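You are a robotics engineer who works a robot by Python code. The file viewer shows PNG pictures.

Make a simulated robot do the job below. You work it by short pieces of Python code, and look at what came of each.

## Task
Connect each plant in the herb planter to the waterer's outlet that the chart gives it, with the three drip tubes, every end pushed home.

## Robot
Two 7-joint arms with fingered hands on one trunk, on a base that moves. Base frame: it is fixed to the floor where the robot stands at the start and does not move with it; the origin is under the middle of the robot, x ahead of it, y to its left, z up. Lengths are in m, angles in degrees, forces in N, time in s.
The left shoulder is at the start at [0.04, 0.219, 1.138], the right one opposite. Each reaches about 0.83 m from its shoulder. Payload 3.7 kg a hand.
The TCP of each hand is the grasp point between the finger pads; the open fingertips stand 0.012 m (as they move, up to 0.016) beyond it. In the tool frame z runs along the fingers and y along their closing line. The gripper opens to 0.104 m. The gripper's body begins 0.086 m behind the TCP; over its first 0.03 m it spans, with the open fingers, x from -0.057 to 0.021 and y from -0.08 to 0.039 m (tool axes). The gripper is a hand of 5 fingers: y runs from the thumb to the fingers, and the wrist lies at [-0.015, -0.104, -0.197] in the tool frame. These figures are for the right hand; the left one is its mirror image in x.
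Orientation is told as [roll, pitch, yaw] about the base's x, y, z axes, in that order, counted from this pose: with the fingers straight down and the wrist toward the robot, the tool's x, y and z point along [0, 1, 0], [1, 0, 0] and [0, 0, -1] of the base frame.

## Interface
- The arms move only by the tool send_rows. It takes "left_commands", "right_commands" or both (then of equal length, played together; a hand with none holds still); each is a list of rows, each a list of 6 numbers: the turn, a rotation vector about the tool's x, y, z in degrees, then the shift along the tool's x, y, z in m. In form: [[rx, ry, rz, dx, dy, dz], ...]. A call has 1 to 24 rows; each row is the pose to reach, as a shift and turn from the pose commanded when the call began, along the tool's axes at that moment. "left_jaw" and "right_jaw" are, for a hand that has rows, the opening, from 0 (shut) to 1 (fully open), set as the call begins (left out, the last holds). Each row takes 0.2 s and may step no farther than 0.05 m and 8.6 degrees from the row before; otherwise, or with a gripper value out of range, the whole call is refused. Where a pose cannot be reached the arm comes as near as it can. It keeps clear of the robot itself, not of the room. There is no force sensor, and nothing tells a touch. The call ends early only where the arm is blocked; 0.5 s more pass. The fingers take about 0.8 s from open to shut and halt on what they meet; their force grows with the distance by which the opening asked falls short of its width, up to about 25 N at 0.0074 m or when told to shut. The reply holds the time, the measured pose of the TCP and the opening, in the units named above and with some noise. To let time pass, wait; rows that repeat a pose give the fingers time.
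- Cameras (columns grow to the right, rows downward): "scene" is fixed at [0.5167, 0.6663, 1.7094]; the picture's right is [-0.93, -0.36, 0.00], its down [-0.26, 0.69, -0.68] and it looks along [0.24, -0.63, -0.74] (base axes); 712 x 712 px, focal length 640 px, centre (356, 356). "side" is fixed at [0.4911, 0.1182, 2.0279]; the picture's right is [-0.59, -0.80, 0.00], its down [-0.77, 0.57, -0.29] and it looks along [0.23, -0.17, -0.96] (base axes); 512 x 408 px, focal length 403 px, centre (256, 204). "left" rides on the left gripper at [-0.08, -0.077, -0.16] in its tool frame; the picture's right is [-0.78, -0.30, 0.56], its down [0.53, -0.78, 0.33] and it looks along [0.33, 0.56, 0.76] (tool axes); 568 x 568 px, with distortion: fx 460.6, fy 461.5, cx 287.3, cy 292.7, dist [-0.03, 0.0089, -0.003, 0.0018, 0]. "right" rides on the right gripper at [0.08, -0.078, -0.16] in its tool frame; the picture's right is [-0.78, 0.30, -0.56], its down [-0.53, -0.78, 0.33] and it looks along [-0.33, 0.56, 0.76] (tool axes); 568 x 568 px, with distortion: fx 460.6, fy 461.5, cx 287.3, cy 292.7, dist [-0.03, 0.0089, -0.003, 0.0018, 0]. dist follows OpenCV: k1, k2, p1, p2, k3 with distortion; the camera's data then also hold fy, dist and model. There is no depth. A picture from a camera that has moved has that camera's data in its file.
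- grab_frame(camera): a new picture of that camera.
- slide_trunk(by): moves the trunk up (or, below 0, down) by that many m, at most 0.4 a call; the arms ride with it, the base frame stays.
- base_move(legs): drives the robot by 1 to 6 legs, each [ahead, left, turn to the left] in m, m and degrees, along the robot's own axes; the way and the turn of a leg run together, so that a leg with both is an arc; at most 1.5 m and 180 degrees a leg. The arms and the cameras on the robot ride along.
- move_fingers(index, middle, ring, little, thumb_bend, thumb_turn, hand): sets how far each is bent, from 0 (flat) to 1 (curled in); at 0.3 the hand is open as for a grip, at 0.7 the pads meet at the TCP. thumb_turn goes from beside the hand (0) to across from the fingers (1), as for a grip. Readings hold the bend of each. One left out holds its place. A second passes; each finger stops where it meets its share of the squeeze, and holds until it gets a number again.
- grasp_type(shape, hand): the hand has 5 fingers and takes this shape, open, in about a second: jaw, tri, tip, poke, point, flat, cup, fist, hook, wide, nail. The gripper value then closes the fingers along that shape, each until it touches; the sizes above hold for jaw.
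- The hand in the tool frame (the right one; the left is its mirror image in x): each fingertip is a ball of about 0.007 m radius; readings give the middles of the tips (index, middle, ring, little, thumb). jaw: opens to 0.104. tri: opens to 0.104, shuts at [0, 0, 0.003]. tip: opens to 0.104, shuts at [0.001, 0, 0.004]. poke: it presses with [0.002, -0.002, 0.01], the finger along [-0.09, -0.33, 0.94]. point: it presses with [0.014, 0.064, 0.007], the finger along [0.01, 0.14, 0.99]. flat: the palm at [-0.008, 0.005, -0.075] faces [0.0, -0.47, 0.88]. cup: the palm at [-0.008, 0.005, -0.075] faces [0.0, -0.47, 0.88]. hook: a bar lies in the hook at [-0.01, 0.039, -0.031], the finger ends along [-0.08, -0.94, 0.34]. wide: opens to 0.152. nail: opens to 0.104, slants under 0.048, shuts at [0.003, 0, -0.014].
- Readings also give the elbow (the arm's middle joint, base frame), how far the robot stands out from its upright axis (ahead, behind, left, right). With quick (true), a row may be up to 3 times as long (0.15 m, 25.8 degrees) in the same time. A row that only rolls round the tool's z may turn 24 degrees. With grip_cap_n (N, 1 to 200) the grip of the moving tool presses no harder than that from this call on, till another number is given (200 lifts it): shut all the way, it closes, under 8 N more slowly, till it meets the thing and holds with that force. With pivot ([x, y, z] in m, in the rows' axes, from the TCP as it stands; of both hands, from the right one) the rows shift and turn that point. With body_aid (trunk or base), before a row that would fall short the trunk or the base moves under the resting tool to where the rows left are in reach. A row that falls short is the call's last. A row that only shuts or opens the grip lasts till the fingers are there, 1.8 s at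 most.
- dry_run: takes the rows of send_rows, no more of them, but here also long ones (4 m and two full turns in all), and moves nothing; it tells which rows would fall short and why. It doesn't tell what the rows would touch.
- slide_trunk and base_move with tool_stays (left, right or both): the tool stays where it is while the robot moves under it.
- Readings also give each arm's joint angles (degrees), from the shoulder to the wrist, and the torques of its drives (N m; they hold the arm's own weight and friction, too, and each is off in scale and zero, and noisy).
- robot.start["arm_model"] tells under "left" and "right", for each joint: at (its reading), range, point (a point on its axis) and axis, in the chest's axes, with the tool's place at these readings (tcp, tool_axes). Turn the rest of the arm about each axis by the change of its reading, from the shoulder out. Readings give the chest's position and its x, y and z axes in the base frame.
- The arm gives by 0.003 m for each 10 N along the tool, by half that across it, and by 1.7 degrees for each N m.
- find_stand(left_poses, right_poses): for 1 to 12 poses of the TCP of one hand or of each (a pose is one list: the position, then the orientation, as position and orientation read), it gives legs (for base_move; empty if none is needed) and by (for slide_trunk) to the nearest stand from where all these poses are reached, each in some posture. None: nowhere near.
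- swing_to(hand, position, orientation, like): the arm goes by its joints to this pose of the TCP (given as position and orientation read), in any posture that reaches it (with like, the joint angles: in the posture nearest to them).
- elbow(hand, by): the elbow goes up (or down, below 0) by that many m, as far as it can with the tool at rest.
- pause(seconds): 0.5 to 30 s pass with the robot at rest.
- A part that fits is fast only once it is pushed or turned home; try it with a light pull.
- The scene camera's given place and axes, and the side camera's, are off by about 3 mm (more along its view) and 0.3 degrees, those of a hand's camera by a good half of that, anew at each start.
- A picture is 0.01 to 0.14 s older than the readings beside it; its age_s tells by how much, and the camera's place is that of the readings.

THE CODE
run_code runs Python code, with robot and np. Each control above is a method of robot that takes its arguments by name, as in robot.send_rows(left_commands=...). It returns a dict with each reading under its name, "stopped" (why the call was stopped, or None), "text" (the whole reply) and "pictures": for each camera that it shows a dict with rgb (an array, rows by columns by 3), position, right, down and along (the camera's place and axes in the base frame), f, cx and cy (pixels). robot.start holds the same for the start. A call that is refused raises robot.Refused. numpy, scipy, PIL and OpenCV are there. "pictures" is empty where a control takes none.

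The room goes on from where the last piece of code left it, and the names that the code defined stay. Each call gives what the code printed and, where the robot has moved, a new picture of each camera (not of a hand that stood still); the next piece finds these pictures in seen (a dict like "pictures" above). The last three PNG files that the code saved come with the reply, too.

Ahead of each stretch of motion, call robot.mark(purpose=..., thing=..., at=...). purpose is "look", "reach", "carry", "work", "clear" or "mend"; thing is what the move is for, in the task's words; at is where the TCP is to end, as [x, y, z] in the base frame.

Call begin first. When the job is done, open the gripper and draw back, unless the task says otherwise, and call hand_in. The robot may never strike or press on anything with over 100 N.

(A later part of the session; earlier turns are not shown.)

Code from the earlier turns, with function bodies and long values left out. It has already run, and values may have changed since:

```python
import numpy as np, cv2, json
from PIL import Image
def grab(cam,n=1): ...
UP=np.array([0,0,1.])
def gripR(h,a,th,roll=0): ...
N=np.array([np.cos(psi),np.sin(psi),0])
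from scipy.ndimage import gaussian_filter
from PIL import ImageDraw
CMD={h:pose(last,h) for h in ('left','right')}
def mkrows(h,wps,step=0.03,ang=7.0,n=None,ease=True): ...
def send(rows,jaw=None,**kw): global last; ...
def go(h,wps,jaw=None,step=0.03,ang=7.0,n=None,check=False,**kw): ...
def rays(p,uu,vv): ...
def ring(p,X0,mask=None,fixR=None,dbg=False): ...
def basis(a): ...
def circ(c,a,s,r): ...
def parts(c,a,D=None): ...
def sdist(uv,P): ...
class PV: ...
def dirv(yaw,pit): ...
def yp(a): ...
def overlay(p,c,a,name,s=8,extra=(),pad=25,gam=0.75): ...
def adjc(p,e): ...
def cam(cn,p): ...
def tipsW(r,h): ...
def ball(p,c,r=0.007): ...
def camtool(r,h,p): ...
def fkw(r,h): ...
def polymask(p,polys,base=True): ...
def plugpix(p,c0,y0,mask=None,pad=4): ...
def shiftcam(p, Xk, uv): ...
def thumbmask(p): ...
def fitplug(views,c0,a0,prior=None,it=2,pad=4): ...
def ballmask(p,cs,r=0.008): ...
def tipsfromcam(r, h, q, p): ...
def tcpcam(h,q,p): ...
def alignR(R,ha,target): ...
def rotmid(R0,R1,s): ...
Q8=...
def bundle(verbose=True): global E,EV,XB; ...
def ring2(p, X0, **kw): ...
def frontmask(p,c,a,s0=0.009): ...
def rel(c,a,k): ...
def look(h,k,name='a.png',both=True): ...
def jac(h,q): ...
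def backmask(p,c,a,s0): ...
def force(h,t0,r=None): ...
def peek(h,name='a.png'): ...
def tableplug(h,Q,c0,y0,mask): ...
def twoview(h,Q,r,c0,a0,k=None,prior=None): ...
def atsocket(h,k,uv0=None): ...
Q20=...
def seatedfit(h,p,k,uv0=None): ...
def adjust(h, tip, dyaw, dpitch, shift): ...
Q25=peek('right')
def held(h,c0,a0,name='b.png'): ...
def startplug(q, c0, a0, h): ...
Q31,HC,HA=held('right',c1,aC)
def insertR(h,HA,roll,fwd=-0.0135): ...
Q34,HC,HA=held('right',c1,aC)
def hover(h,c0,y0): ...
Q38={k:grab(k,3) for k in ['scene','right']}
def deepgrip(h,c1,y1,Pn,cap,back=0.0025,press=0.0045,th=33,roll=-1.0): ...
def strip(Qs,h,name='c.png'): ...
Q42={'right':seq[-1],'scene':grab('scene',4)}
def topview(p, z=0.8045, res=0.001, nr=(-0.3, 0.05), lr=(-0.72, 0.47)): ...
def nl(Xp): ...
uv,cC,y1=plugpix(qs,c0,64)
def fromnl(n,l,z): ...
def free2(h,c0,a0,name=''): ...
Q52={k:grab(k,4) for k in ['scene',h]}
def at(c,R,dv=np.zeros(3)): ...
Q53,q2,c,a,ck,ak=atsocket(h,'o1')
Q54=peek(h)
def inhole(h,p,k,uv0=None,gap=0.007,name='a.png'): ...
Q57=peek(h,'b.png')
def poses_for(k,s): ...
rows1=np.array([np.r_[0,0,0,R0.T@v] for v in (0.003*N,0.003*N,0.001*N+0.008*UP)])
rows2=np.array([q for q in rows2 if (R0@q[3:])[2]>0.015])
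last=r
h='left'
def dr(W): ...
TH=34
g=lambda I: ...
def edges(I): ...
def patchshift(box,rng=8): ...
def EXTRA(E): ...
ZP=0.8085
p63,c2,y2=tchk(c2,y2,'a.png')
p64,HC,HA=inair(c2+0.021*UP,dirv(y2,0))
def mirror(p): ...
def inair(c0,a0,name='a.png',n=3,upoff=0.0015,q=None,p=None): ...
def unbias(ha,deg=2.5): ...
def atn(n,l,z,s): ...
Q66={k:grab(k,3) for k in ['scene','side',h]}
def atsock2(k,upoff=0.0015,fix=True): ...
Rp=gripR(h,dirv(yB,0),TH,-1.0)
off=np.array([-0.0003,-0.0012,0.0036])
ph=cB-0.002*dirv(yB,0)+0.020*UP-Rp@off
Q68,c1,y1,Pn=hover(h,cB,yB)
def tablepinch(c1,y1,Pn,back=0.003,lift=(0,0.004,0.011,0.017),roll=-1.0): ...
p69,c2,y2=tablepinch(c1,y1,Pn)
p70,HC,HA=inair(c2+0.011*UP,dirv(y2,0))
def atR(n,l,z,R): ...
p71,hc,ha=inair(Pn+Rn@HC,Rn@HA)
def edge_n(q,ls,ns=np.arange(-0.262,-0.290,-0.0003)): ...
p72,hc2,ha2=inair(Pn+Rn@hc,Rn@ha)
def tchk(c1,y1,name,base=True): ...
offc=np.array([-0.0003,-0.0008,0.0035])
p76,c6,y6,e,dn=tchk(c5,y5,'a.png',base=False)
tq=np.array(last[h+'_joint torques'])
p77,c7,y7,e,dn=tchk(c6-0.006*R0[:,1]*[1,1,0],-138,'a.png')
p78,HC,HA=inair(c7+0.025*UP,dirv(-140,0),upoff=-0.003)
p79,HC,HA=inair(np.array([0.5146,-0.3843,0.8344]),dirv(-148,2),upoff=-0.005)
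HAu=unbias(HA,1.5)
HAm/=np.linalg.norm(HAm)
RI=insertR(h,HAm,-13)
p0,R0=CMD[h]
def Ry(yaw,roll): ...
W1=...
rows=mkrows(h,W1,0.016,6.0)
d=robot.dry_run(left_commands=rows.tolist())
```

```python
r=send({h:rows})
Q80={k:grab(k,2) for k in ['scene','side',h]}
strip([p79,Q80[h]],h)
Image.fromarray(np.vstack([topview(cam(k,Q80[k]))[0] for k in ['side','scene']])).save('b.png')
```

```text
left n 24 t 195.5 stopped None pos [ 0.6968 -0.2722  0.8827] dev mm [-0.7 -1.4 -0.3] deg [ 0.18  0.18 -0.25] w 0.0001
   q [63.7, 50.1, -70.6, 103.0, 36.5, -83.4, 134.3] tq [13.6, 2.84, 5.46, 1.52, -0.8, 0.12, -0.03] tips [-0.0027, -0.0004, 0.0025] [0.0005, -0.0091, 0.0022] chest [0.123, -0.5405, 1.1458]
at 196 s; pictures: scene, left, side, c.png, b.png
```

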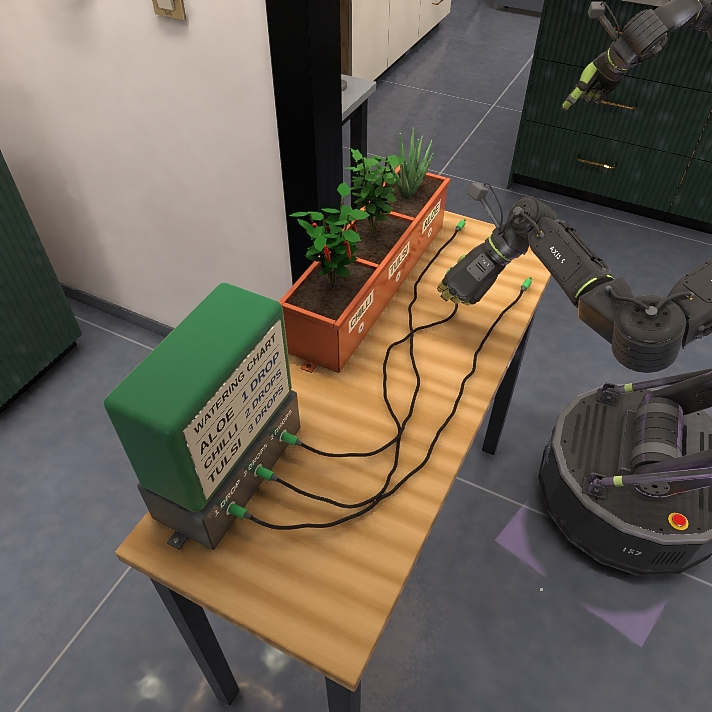

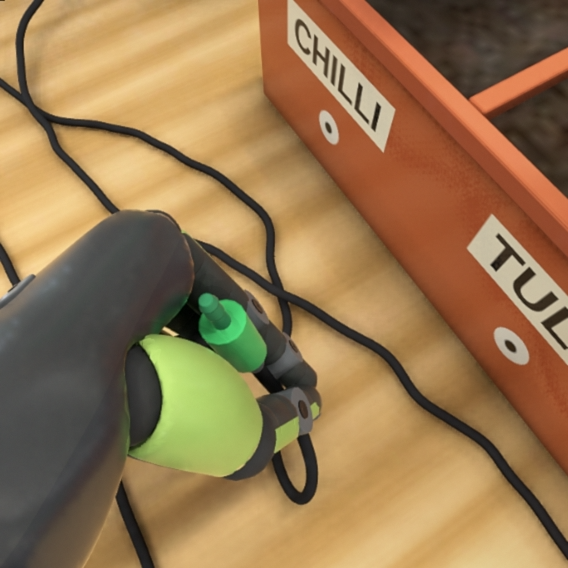

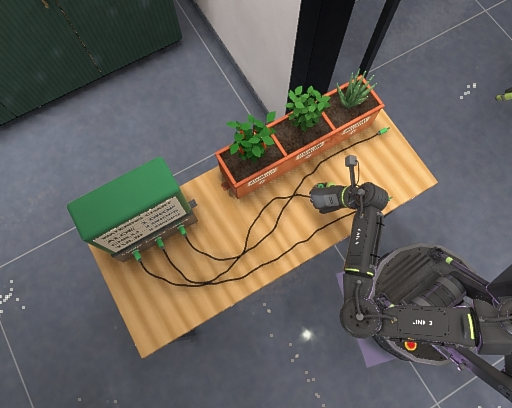

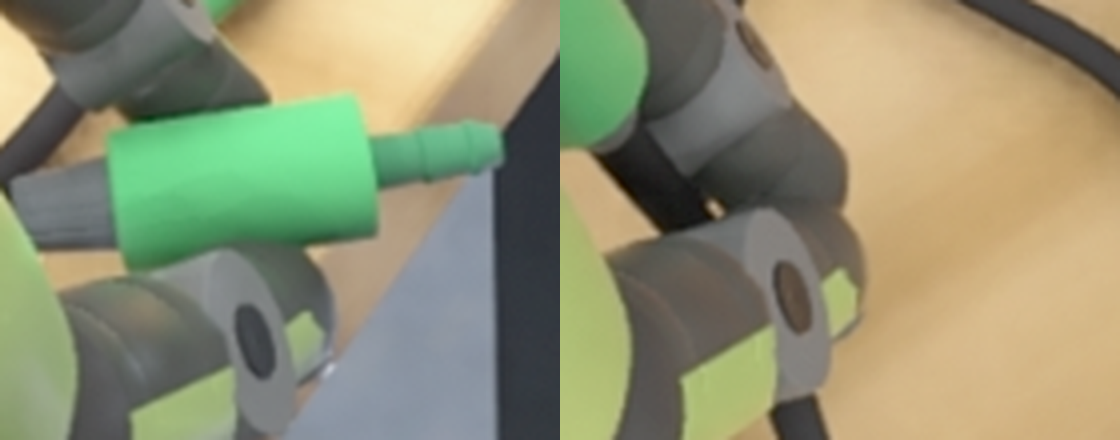

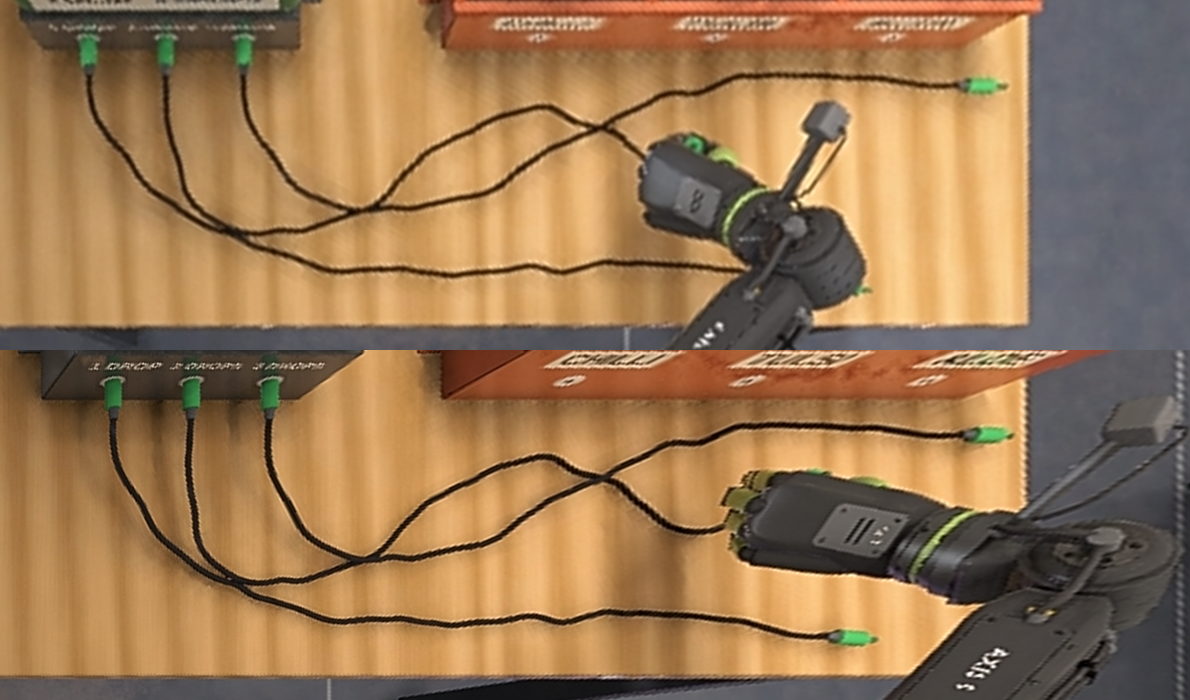

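```python
def zoomrow(ps,names,box=(262,340,352,430),s=4):
    ims=[]
    for p,nm in zip(ps,names):
        I=p['rgb'].astype(float);I=I/np.percentile(I[box[1]:box[3],box[0]:box[2]],98)
        im=Image.fromarray((255*np.clip(I,0,1)**0.8).astype(np.uint8)).crop(box).resize(((box[2]-box[0])*s,(box[3]-box[1])*s),Image.LANCZOS)
        ImageDraw.Draw(im).text((3,3),nm,fill=(255,0,255));ims.append(np.array(im))
    return np.hstack(ims)
mr=lambda Qx:{'rgb':mirror(Qx['right'])}
Image.fromarray(np.vstack([zoomrow([p63,p64,Q66[h],p69],['63 light','64','66 +5s','69 light']),zoomrow([p70,p71,p72,p77],['70','71 +4s','72 +7s','77 light']),zoomrow([mr(Q52),mr(Q53),mr(Q54),mr(Q57)],['52','53 +5s','54','57 +10s'])])).save('a.png')
ims=[]
for i in range(4,28):
    Qx=globals()['Q%d'%i]
    p=Qx.get('right') if isinstance(Qx,dict) and 'rgb' not in Qx else Qx
    if p is None: continue
    im=Image.fromarray((255*(p['rgb']/255.)**0.7).astype(np.uint8)).crop((190,320,330,450)).resize((280,260),Image.LANCZOS)
    ImageDraw.Draw(im).text((3,3),str(i)+' '+str(p['r'].get('text',''))[:30],fill=(255,255,0));ims.append(np.array(im))
while len(ims)%5:ims.append(ims[0]*0)
Image.fromarray(np.vstack([np.hstack(ims[i:i+5]) for i in range(0,len(ims),5)])).save('b.png')
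print(p64['r'])
```

```text
{'stopped': None, 'text': 'taken', 'taken': ''}
at 196 s; pictures: a.png, b.png
```

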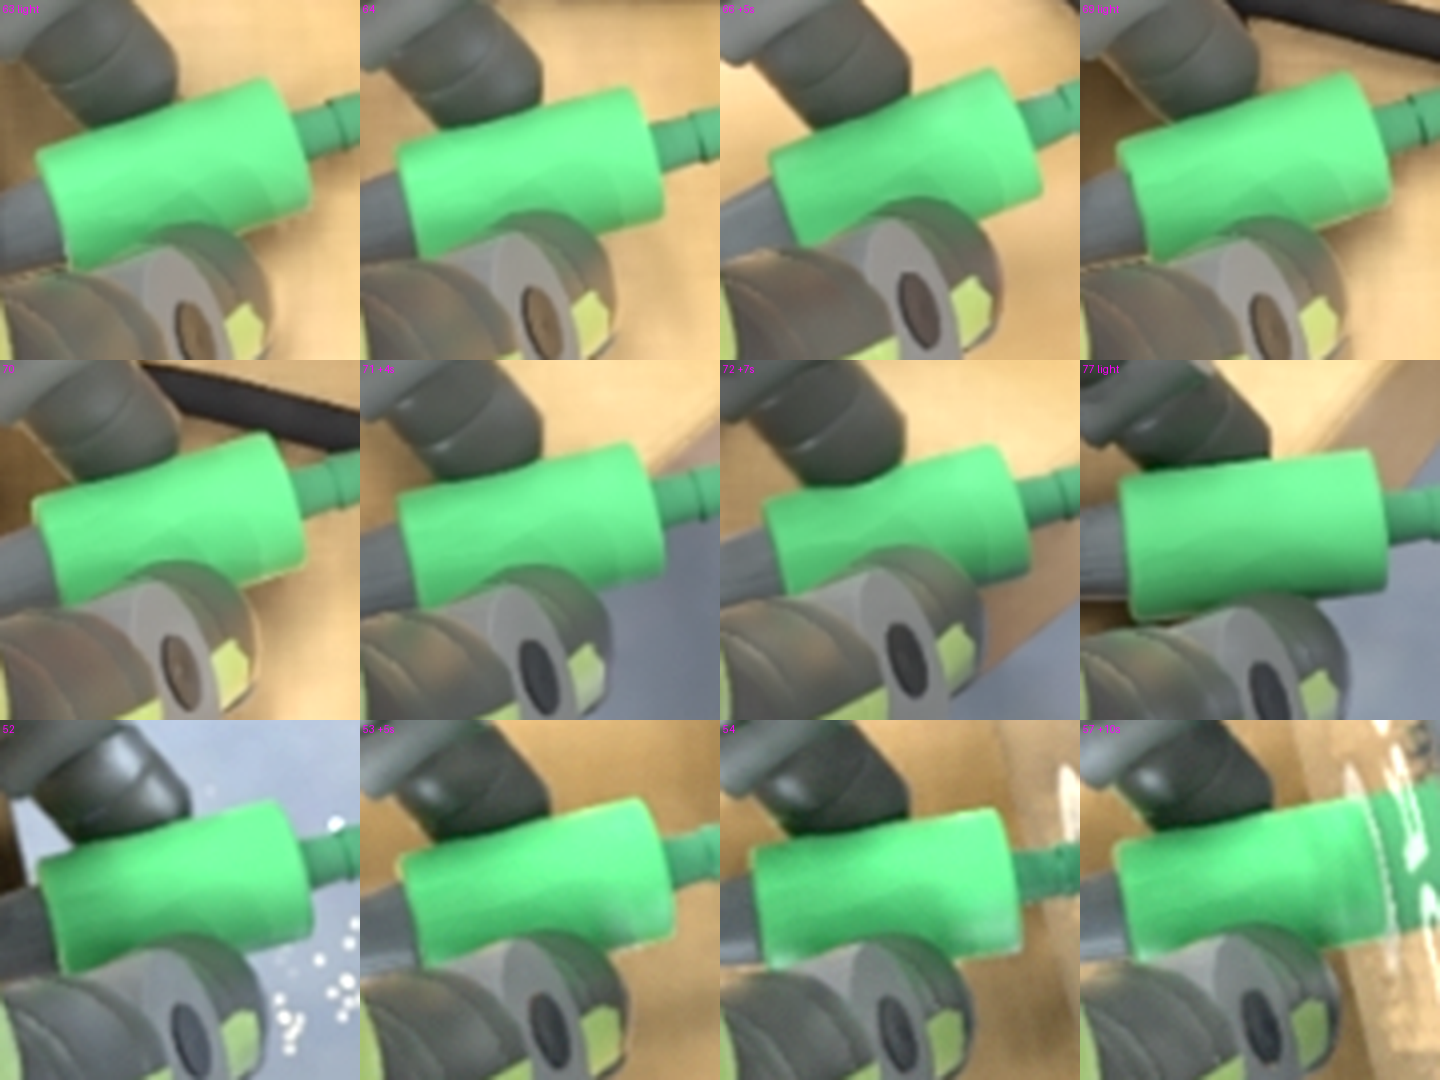

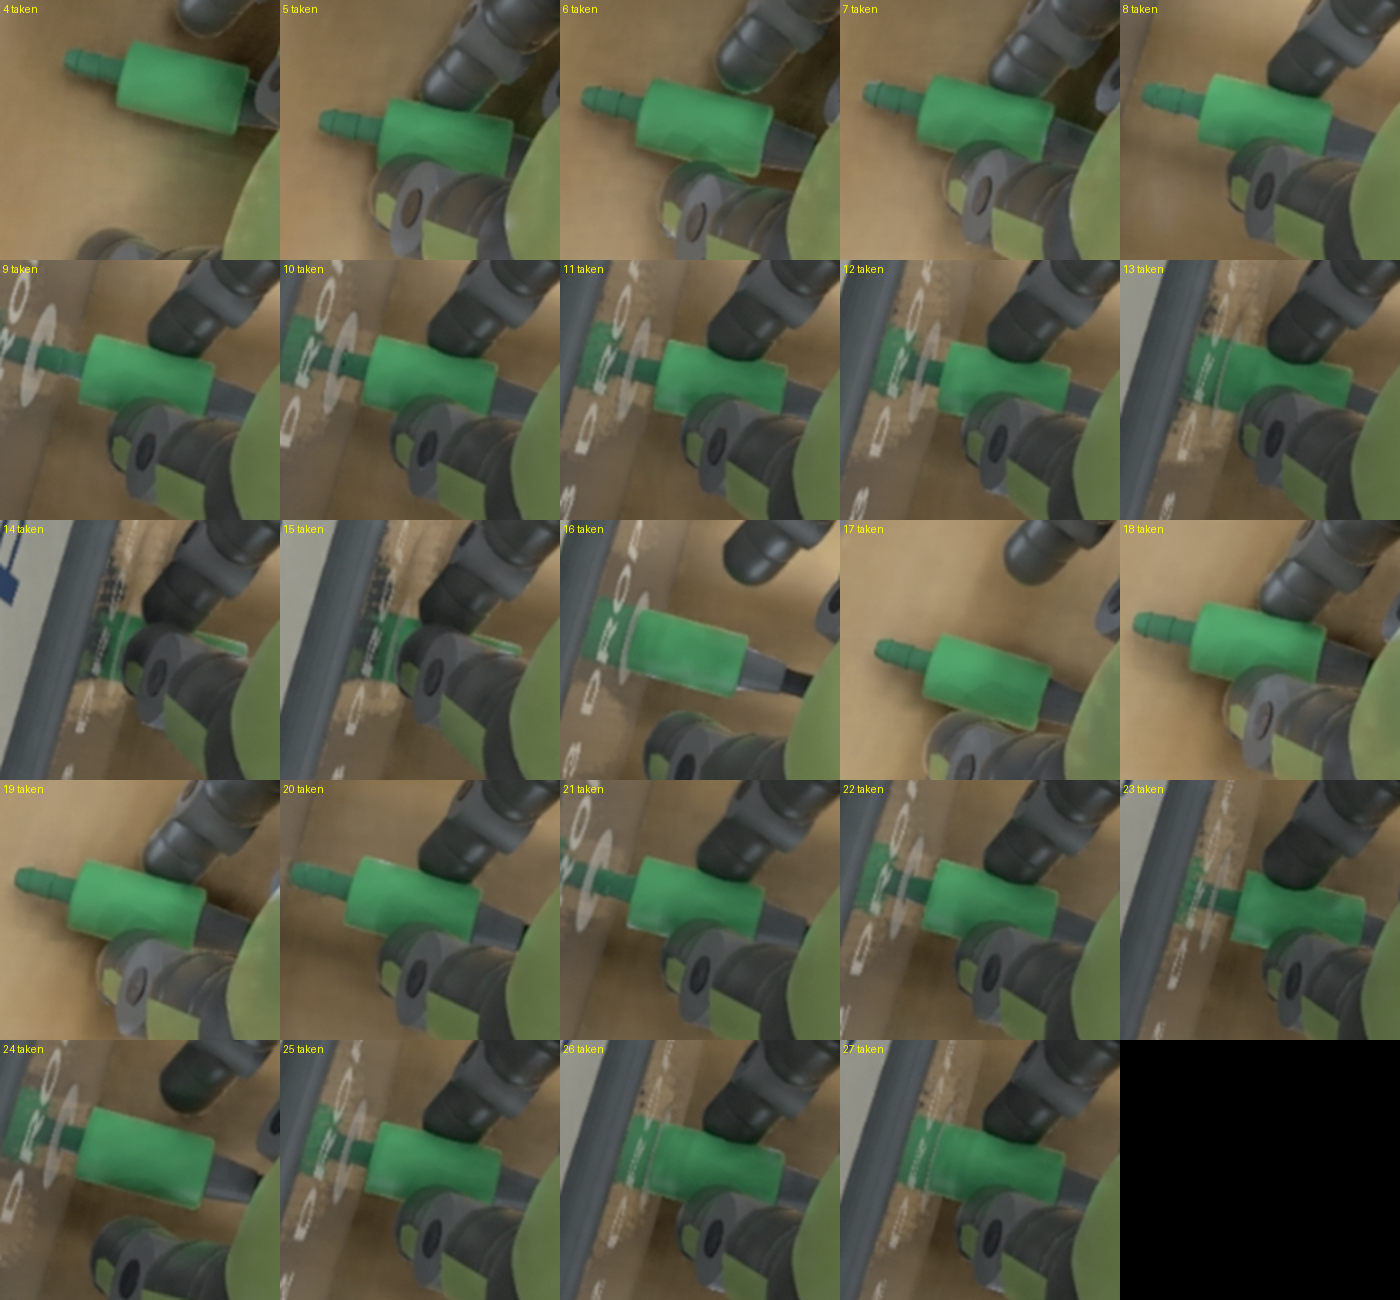

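```python
p0,R0=CMD[h]
RD=gripR(h,dirv(-99,0),14,0)
W=[(fromnl(-0.14,-0.27,0.875),rotmid(R0,RD,0.5)),(fromnl(-0.162,-0.335,0.852),rotmid(R0,RD,0.92)),(fromnl(-0.165,-0.352,0.826),RD)]
rows=mkrows(h,W,0.022,7.0);print(len(rows))
d=robot.dry_run(left_commands=rows.tolist());print(d['text'][:200])
robot.mark(purpose='mend',thing='drip tube from outlet 2 DROPS, laid down straight',at=[float(x) for x in W[-1][0]])
r=send({h:rows})
Q81={k:grab(k,2) for k in ['scene','side',h]}
Image.fromarray(np.vstack([topview(cam(k,Q81[k]))[0] for k in ['side','scene']])).save('b.png')
```

```text
16
every row is in reach
left fingertips at the last pose, as now bent (base frame): [[0.622, -0.424, 0.825], [0.624, -0.399, 0.883], [0.625, -0.381, 0.886], [0.626, -0.369, 0.887], [0.614, -0.421, 0.826
left n 16 t 199.2 stopped None pos [ 0.6228 -0.4227  0.8288] dev mm [-0.9  0.3  2.8] deg [ 0.11  0.08 -0.1 ] w 0.0001
   q [68.3, 47.3, -87.1, 108.2, 44.7, -51.6, 68.1] tq [14.11, 1.43, 5.85, 2.16, -0.56, 0.66, -0.03] tips [-0.0027, -0.0004, 0.0025] [0.0032, -0.0077, 0.003] chest [0.123, -0.5406, 1.1461]
at 199 s; pictures: scene, left, side, b.png
```

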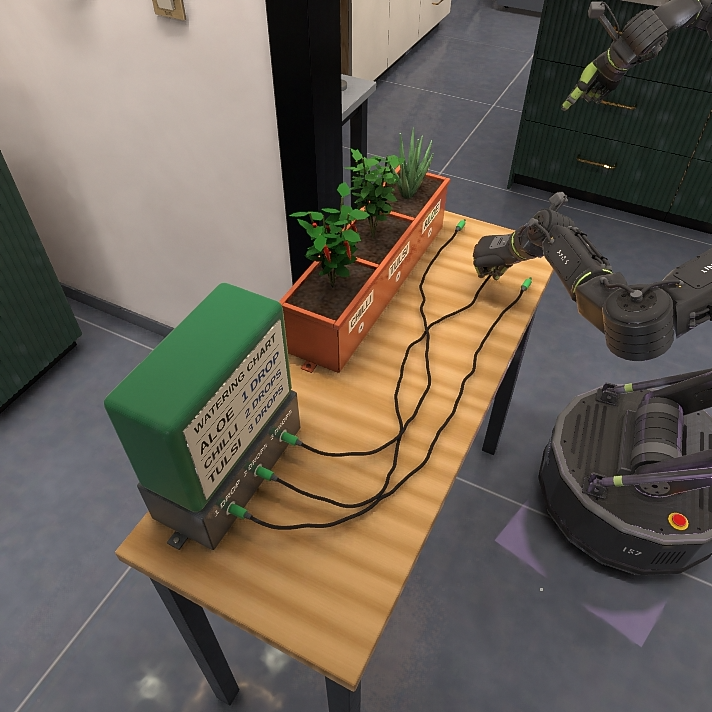

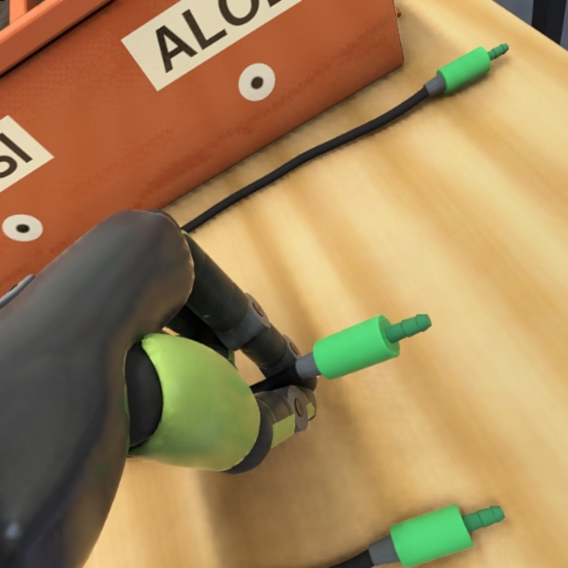

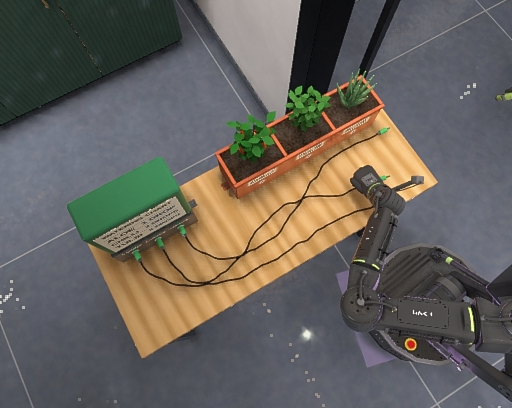

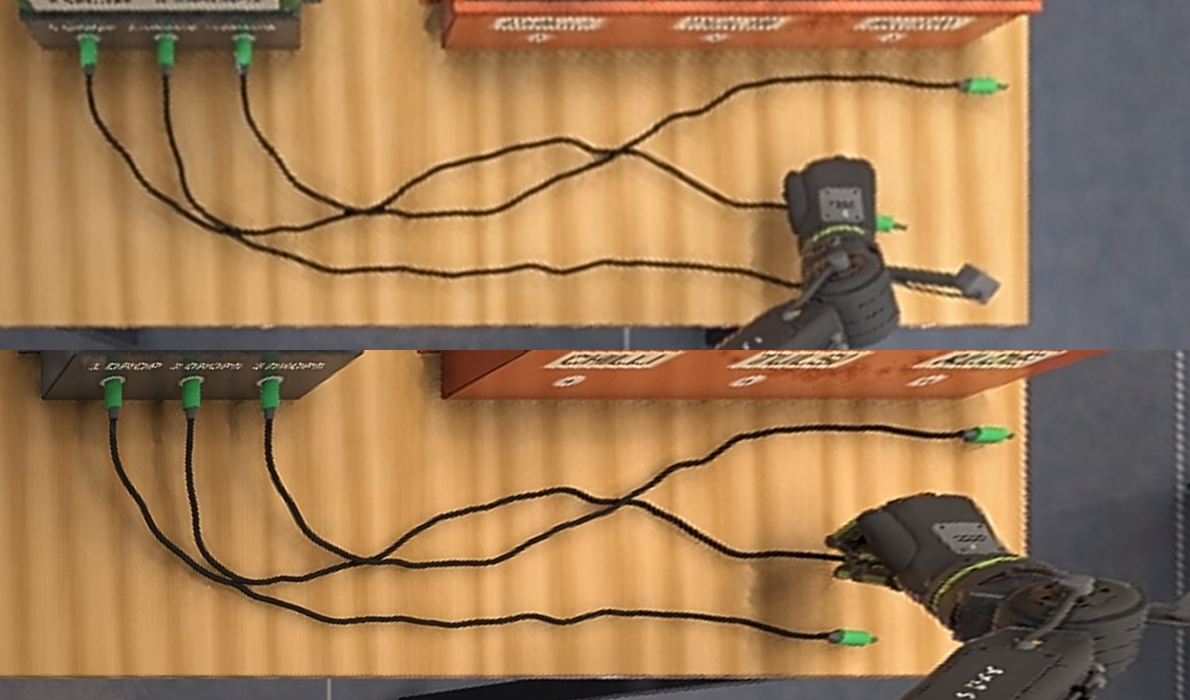

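```python
qd=cam('side',Q80['side']);q=cam(h,Q81[h])
uv,cC,yC=plugpix(q,startplug(q,fromnl(-0.2385,-0.372,ZP),dirv(-99,0),h),-99);print(cC,nl(cC),yC)
p0,R0=CMD[h]
r=go(h,[(p0-0.013*UP,R0)],n=2)
p0,R0=CMD[h]
Rp=gripR(h,dirv(yC,0),TH,-1.0)
ph=cC-0.002*dirv(yC,0)+0.020*UP-Rp@off
rows1=np.array([np.r_[0,0,0,R0.T@(z*UP)] for z in (0,0.002)])
rows2=mkrows(h,[(p0+0.022*UP,R0),((p0+ph)/2*[1,1,0]+0.845*UP,rotmid(R0,Rp,0.55)),(ph,Rp)],0.018,6)
robot.mark(purpose='reach',thing='free end of the drip tube from outlet 1 DROP',at=[float(x) for x in ph-0.02*UP])
r=send({h:np.r_[rows1,rows2]},{h:0.26})
Q82,c1,y1,Pn=hover(h,cC,yC);print(nl(c1))
Q82['side']=grab('side',3)
Image.fromarray(np.vstack([topview(cam(k,Q82[k]))[0] for k in ['side','scene']])).save('b.png')
```

```text
Traceback (most recent call last):
  File "code120", line 2, in <module>
    uv,cC,yC=plugpix(q,startplug(q,fromnl(-0.2385,-0.372,ZP),dirv(-99,0),h),-99);print(cC,nl(cC),yC)
                       ~~~~~~~~~^^^^^^^^^^^^^^^^^^^^^^^^^^^^^^^^^^^^^^^^^^^
  File "code47", line 25, in startplug
    sc_=G[uv[:,1],uv[:,0]].sum()-G[un[:,1],un[:,0]].sum()
        ~^^^^^^^^^^^^^^^^^
IndexError: index 595 is out of bounds for axis 0 with size 568
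at 199 s; pictures: none, as the robot has not moved
```

```python
uv,cC,yC=plugpix(cam('scene',Q81['scene']),fromnl(-0.2385,-0.372,ZP),-99);print(cC,nl(cC),yC)
p0,R0=CMD[h]
r=go(h,[(p0-0.013*UP,R0)],n=2)
p0,R0=CMD[h]
Rp=gripR(h,dirv(yC,0),TH,-1.0)
ph=cC-0.002*dirv(yC,0)+0.020*UP-Rp@off
rows1=np.array([np.r_[0,0,0,R0.T@(z*UP)] for z in (0,0.002)])
rows2=mkrows(h,[(p0+0.022*UP,R0),((p0+ph)/2*[1,1,0]+0.845*UP,rotmid(R0,Rp,0.55)),(ph,Rp)],0.018,6)
robot.mark(purpose='reach',thing='free end of the drip tube from outlet 1 DROP',at=[float(x) for x in ph-0.02*UP])
r=send({h:np.r_[rows1,rows2]},{h:0.26})
Q82,c1,y1,Pn=hover(h,cC,yC);print(nl(c1))
Q82['side']=grab('side',3)
Image.fromarray(np.vstack([topview(cam(k,Q82[k]))[0] for k in ['side','scene']])).save('b.png')
```

```text
[ 0.5491 -0.4348  0.8085] [-0.2379 -0.372 ] -101.07051275924782
left n 2 t 200.0 stopped None pos [ 0.6222 -0.4222  0.8145] dev mm [-1.5  0.8  1.5] deg [ 0.11  0.08 -0.  ] w 0.0001
   q [66.7, 46.8, -87.3, 107.2, 42.9, -50.6, 68.6] tq [13.35, 0.86, 6.04, 1.58, -0.57, 0.68, 0.03] tips [-0.0027, -0.0004, 0.0025] [0.0032, -0.0077, 0.003] chest [0.123, -0.5406, 1.1461]
left n 10 t 203.2 stopped None pos [ 0.5479 -0.4295  0.8331] dev mm [-3.2  1.4  1.8] deg [ 0.29 -0.06 -0.13] w 0.0267
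   q [59.1, 60.0, -84.7, 117.8, 50.7, -32.1, 69.2] tq [11.06, 3.17, 5.1, 2.58, -0.09, 0.97, -0.07] tips [0.0008, 0.0214, 0.0036] [-0.0005, -0.0222, 0.003] chest [0.1234, -0.5397, 1.1476]
[ 0.5505 -0.4344  0.8085] -101.62361866768967 [ 0.5492 -0.4292  0.8348]
[-0.2365 -0.3713]
at 203 s; pictures: scene, left, side, a.png, b.png
```

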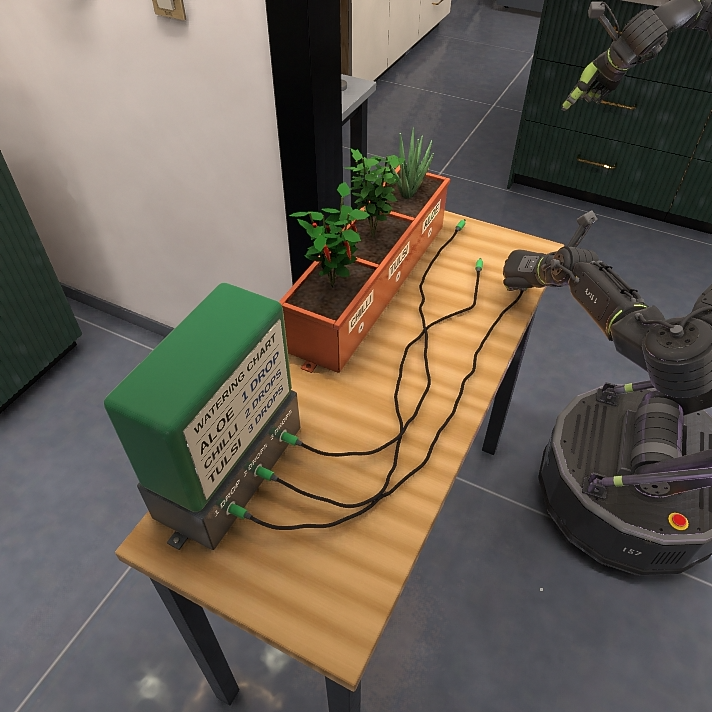

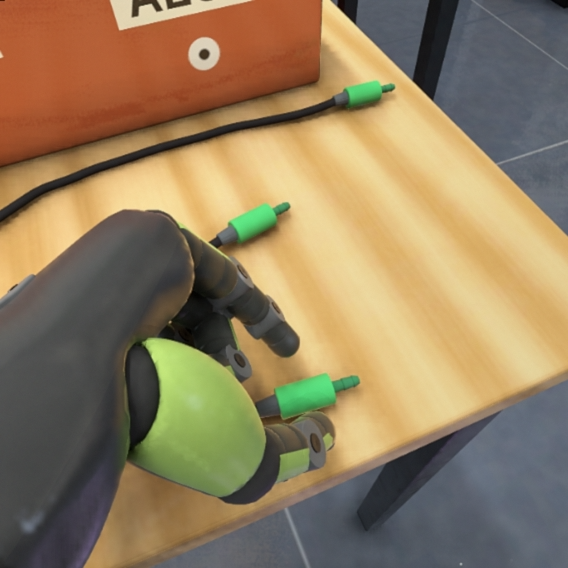

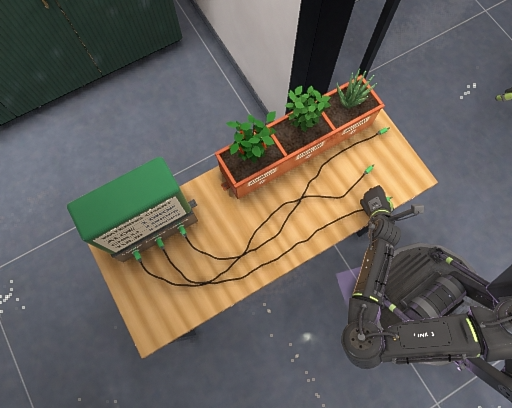

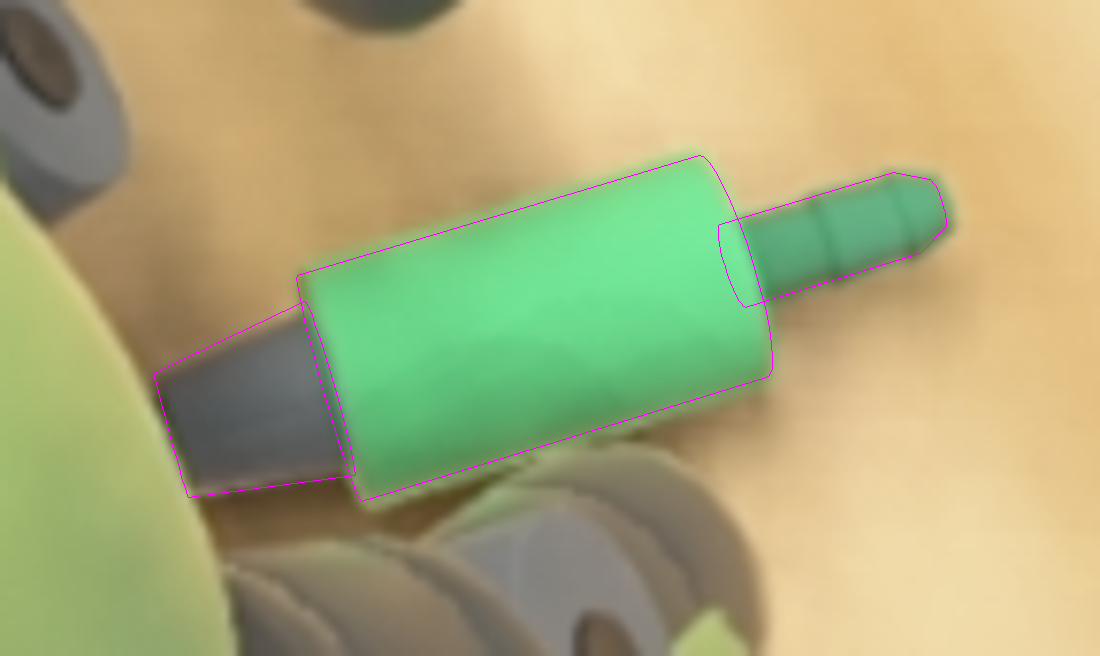

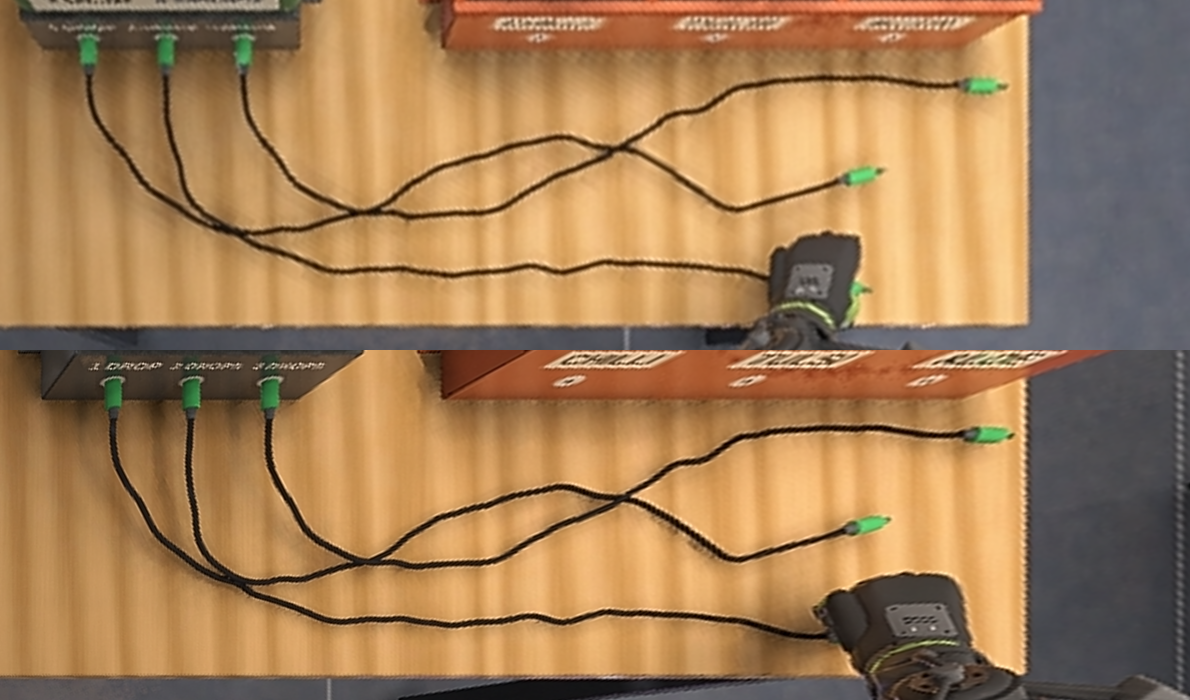

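```python
Q83={k:grab(k,10) for k in ['scene','side']}
def gcrop(p,box,s,name,gam=0.55):
    im=Image.fromarray((255*(p['rgb']/255.)**gam).astype(np.uint8)).crop(box).resize(((box[2]-box[0])*s,(box[3]-box[1])*s),Image.LANCZOS);im.save(name)
gcrop(Q83['scene'],(335,465,425,535),12,'a.png');gcrop(Q83['side'],(165,260,245,305),13,'b.png')
```

```text
at 203 s; pictures: a.png, b.png
```

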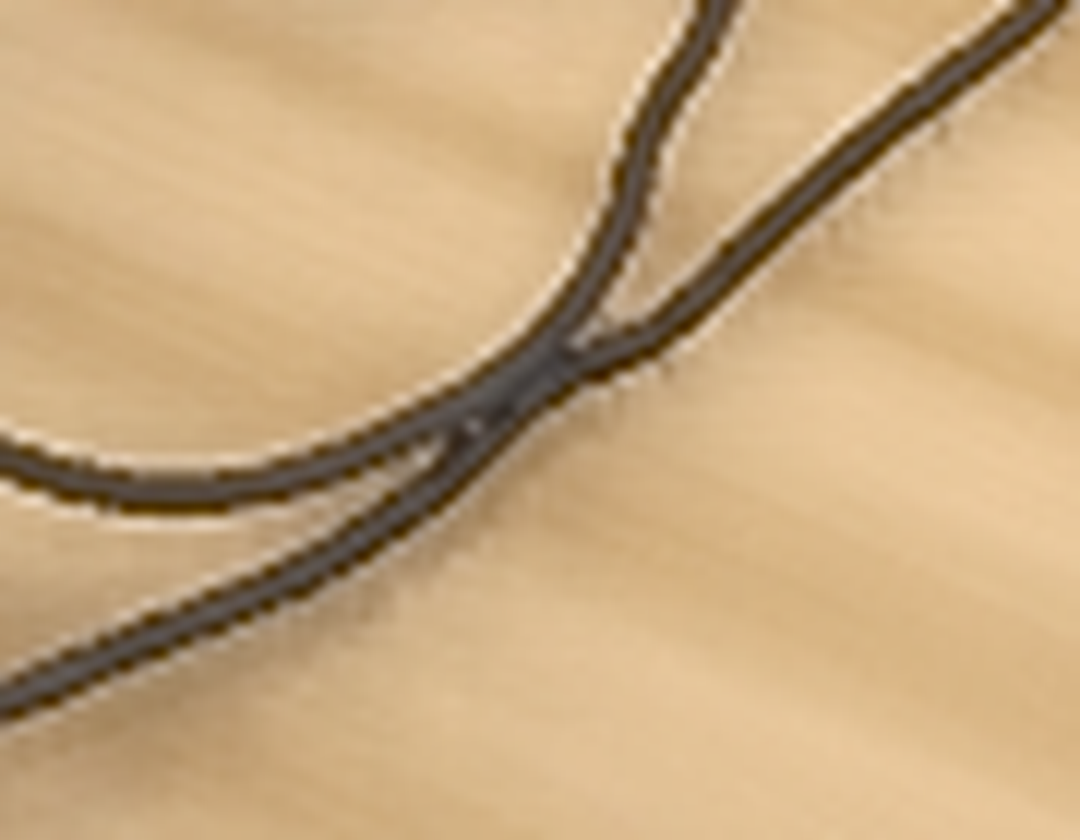

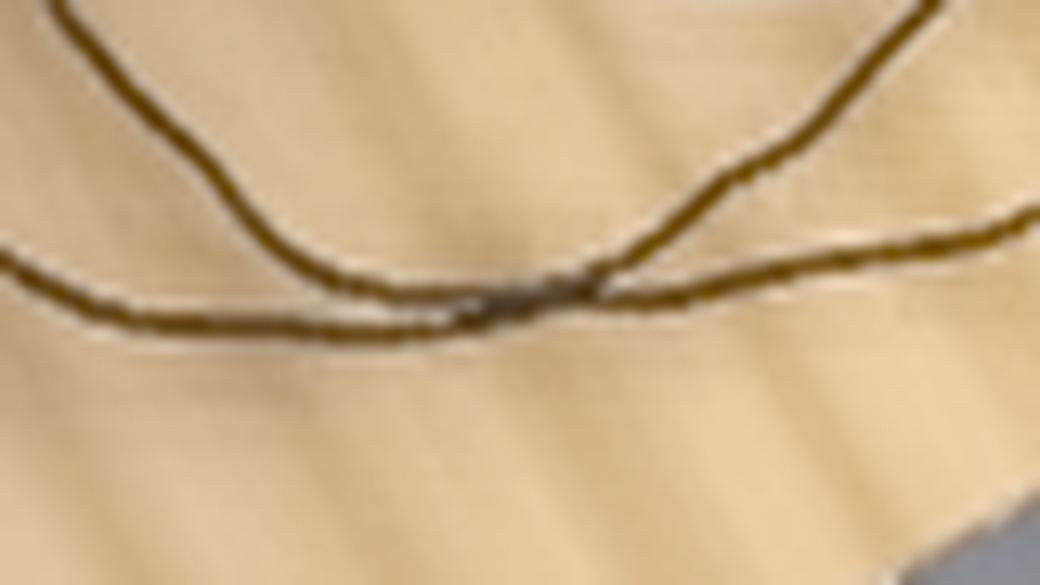

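```python
def edg(I):
    G=gaussian_filter(np.log(I.astype(float)+25),(0.7,0.7,0));e=np.sqrt((np.gradient(G,axis=0)**2+np.gradient(G,axis=1)**2).sum(2));return np.clip(e/0.10,0,1)
ER=edg(p70['rgb'])
BOXT=(296,404,328,440);BOXI=(262,328,308,358)
def match(e,box,rng=12):
    x0,y0,x1,y1=box;A=ER[y0:y1,x0:x1].astype(np.float32);S=e[y0-rng:y1+rng,x0-rng:x1+rng].astype(np.float32)
    A=cv2.resize(A,None,fx=4,fy=4,interpolation=cv2.INTER_CUBIC);S=cv2.resize(S,None,fx=4,fy=4,interpolation=cv2.INTER_CUBIC)
    Cc=cv2.matchTemplate(S,A,cv2.TM_CCOEFF_NORMED);j,i=np.unravel_index(Cc.argmax(),Cc.shape);return np.array([i/4-rng,j/4-rng]),Cc.max()
def plugline(I):
    I=I.astype(float);g=(I[...,1]-I[...,0])/(I[...,1]+I[...,0]+10);g=gaussian_filter(g,0.5)
    m=np.zeros(g.shape,bool);m[350:420,265:385]=g[350:420,265:385]>0.16
    from scipy.ndimage import label
    lb,n=label(m);k=lb[378:386,296:312].max();m=lb==np.bincount(lb[372:392,290:325].ravel())[1:].argmax()+1
    xs=np.where(m.any(0))[0];x1=xs.max()
    # centre of the pin and the body's upper edge
    pin=[(x,(np.where(m[:,x])[0]).mean()) for x in range(x1-20,x1-4)];pin=np.array(pin)
    return m,pin
def gauge(p,nm=''):
    e=edg(p['rgb']);dt,ct=match(e,BOXT);di,ci=match(e,BOXI)
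    I=p['rgb'].astype(float);g=(I[...,1]-I[...,0])/(I[...,1]+I[...,0]+10)
    # upper edge of the body: left and right of the index, to sub-pixel
    m,pin=plugline(p['rgb']);xs=np.where(m.any(0))[0];x0=xs.min()
    pts=[]
    for x in list(range(x0+4,x0+10))+list(range(x0+42,x0+52)):
        y=np.where(m[:,x])[0].min();col=g[y-4:y+4,x];lo,hi=col[:2].mean(),col[-2:].mean()
        pts.append((x,y+4-np.clip((col-lo)/(hi-lo),0,1).sum()))
    k=np.polyfit(*np.array(pts).T,1)
    mid=np.array([294,372])+(dt+di)/2
    s=(np.polyval(k,mid[0])-mid[1])/np.hypot(1,k[0])
    print('%-10s thumb %s %.2f index %s %.2f slope %.2f  gap %.1f  s %.1f'%(nm,dt,ct,di,ci,k[0],dt[1]-di[1],s));return s
for nm,p in [('63 light',p63),('64',p64),('66',Q66[h]),('69 light',p69),('70',p70),('71',p71),('72',p72),('77 light',p77),('78',p78),('52 good',mr(Q52)),('53 good',mr(Q53)),('25 good',mr(Q25)),('8 A',mr(Q8)),('20 B',mr(Q20)),('31 fail',mr(Q31)),('34 fail',mr(Q34)),('38 fail',mr(Q38)),('42 fail',mr(Q42))]:
    try:gauge(p,nm)
    except Exception as ex:print(nm,ex)
```

```text
63 light   thumb [3.5 6.5] 0.88 index [-0.75 -0.75] 0.74 slope -0.31  gap 7.2  s -5.0
64         thumb [0.25 3.  ] 0.94 index [1.   1.75] 0.69 slope -0.25  gap 1.2  s -4.2
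66         thumb [ 4.75 -0.25] 0.83 index [2.25 1.25] 0.76 slope -0.39  gap -1.5  s -3.2
69 light   thumb [2.  4.5] 0.85 index [ 0.75 -1.25] 0.75 slope -0.30  gap 5.8  s -5.6
70         thumb [0. 0.] 1.00 index [0. 0.] 1.00 slope -0.28  gap 0.0  s -4.2
71         thumb [-0.75  1.  ] 0.88 index [-0.25 -0.25] 0.68 slope -0.22  gap 1.2  s -3.8
72         thumb [ 1.5  -3.25] 0.82 index [-0.25  1.25] 0.45 slope -0.25  gap -4.5  s -1.3
77 light   thumb [2.  6.5] 0.77 index [2.75 6.  ] 0.53 slope -0.07  gap 0.5  s -12.4
78         thumb [1.75 2.5 ] 0.79 index [5.5  6.75] 0.42 slope -0.12  gap -4.2  s -13.4
52 good    thumb [2.75 2.5 ] 0.83 index [-0.5   9.25] 0.29 slope -0.26  gap -6.8  s -8.7
53 good    thumb [2.5  0.25] 0.79 index [2.5  3.25] 0.63 slope -0.24  gap -3.0  s -5.7
25 good    thumb [-1.75  3.75] 0.81 index [3.5 5. ] 0.63 slope -0.26  gap -1.2  s -4.2
8 A        thumb [ 2.25 -0.25] 0.83 index [0.5  0.25] 0.69 slope -0.21  gap -0.5  s -3.8
20 B       thumb [6.25 3.5 ] 0.84 index [5.   3.25] 0.64 slope -0.22  gap 0.2  s -5.1
31 fail    thumb [ 1.5 -7.5] 0.75 index [ 1.  -0.5] 0.41 slope -0.28  gap -7.0  s -2.4
34 fail    thumb [5.  8.5] 0.85 index [3.75 7.25] 0.27 slope -0.25  gap 1.2  s -6.4
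38 fail    thumb [4.  5.5] 0.88 index [2.75 5.75] 0.26 slope -0.27  gap -0.2  s -5.3
42 fail    thumb [6.25 5.75] 0.88 index [-4.75 -7.75] 0.28 slope -0.30  gap 13.5  s 3.9
at 203 s; pictures: none, as the robot has not moved
```

```python
def gauge(p,nm=''):
    e=edg(p['rgb']);dt,ct=match(e,BOXT)
    I=p['rgb'].astype(float);g=(I[...,1]-I[...,0])/(I[...,1]+I[...,0]+10)
    m,pin=plugline(p['rgb']);xs=np.where(m.any(0))[0];x0=xs.min()
    pts=[]
    for x in list(range(x0+4,x0+10))+list(range(x0+42,x0+52)):
        y=np.where(m[:,x])[0].min();col=g[y-4:y+4,x];lo,hi=col[:2].mean(),col[-2:].mean()
        pts.append((x,y+4-np.clip((col-lo)/(hi-lo),0,1).sum()))
    k=np.polyfit(*np.array(pts).T,1);mid=np.array([294,372])+dt
    s=(np.polyval(k,mid[0])-mid[1])/np.hypot(1,k[0])
    print('%-10s thumb %s %.2f slope %.2f s_t %.1f'%(nm,dt,ct,k[0],s));return s
for nm,p in [('63 light',p63),('69 light',p69),('77 light',p77),('64',p64),('70',p70),('52',mr(Q52)),('53',mr(Q53)),('78',p78)]:gauge(p,nm)
def midpose(n,l,dz,yaw,roll):
    R=gripR(h,dirv(yaw,0),TH,roll);return fromnl(n,l,ZP+dz)-R@offc,R
p0,R0=CMD[h];dv=p0-Pn;print(dv*1000)
dvz=np.r_[dv[:2]*0.5,-0.0030]
n1,l1=nl(c1)
Wc=[midpose(n1+0.001,l1+0.002,0.0095,y1,-1),midpose(n1-0.006,l1+0.002,0.0032,y1-1,-1),midpose(-0.263,l1+0.004,0.0030,-108,0),midpose(-0.2752,l1+0.007,0.0003,-112,6)]
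Wc=[(p+dvz,R) for p,R in Wc]
rows=mkrows(h,Wc,0.008,4);print(len(rows))
d=robot.dry_run(left_commands=rows.tolist());print(d['text'][:60])
robot.mark(purpose='reach',thing='free end of the drip tube from outlet 1 DROP, drawn to the table edge to grip it round its middle',at=[float(x) for x in Wc[-1][0]])
tq=np.array(last[h+'_joint torques'])
r=send({h:rows});force(h,tq)
p84,c6,y6,e,dn=tchk(fromnl(-0.2675,l1+0.003,ZP),-112,'a.png',base=False)
```

```text
63 light   thumb [3.5 6.5] 0.88 slope -0.31 s_t -9.1
69 light   thumb [2.  4.5] 0.85 slope -0.30 s_t -8.5
77 light   thumb [2.  6.5] 0.77 slope -0.07 s_t -12.6
64         thumb [0.25 3.  ] 0.94 slope -0.25 s_t -4.7
70         thumb [0. 0.] 1.00 slope -0.28 s_t -4.2
52         thumb [2.75 2.5 ] 0.83 slope -0.26 s_t -5.8
53         thumb [2.5  0.25] 0.79 slope -0.24 s_t -4.3
78         thumb [1.75 2.5 ] 0.79 slope -0.12 s_t -11.0
[ 1.9479 -1.7112 -3.5243]
10
every row is in reach
left fingertips at the last pose, as n
left n 10 t 205.5 stopped None pos [ 0.5131 -0.4198  0.8098] dev mm [-2.   2.4  1.2] deg [0.07 0.19 0.1 ] w 0.0267
   q [57.3, 64.7, -91.4, 117.6, 56.8, -16.6, 50.1] tq [9.65, 3.09, 4.9, 2.83, -0.08, 0.99, 0.03] tips [0.0008, 0.0214, 0.0036] [-0.0005, -0.0222, 0.003] chest [0.1232, -0.5396, 1.1476]
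force n,l,up [-0.4 -1.1 -0.3]
[ 0.5183 -0.4244  0.8085] [-0.2696 -0.3649] -112.95540266124783 tips [-0.4 14.9  1.9] [  1.1 -28.6  -1.4]
mid rel plug (axial,y,out-of-hand up) [ 0.4 -6.8  1. ]
at 206 s; pictures: scene, left, side, a.png
```

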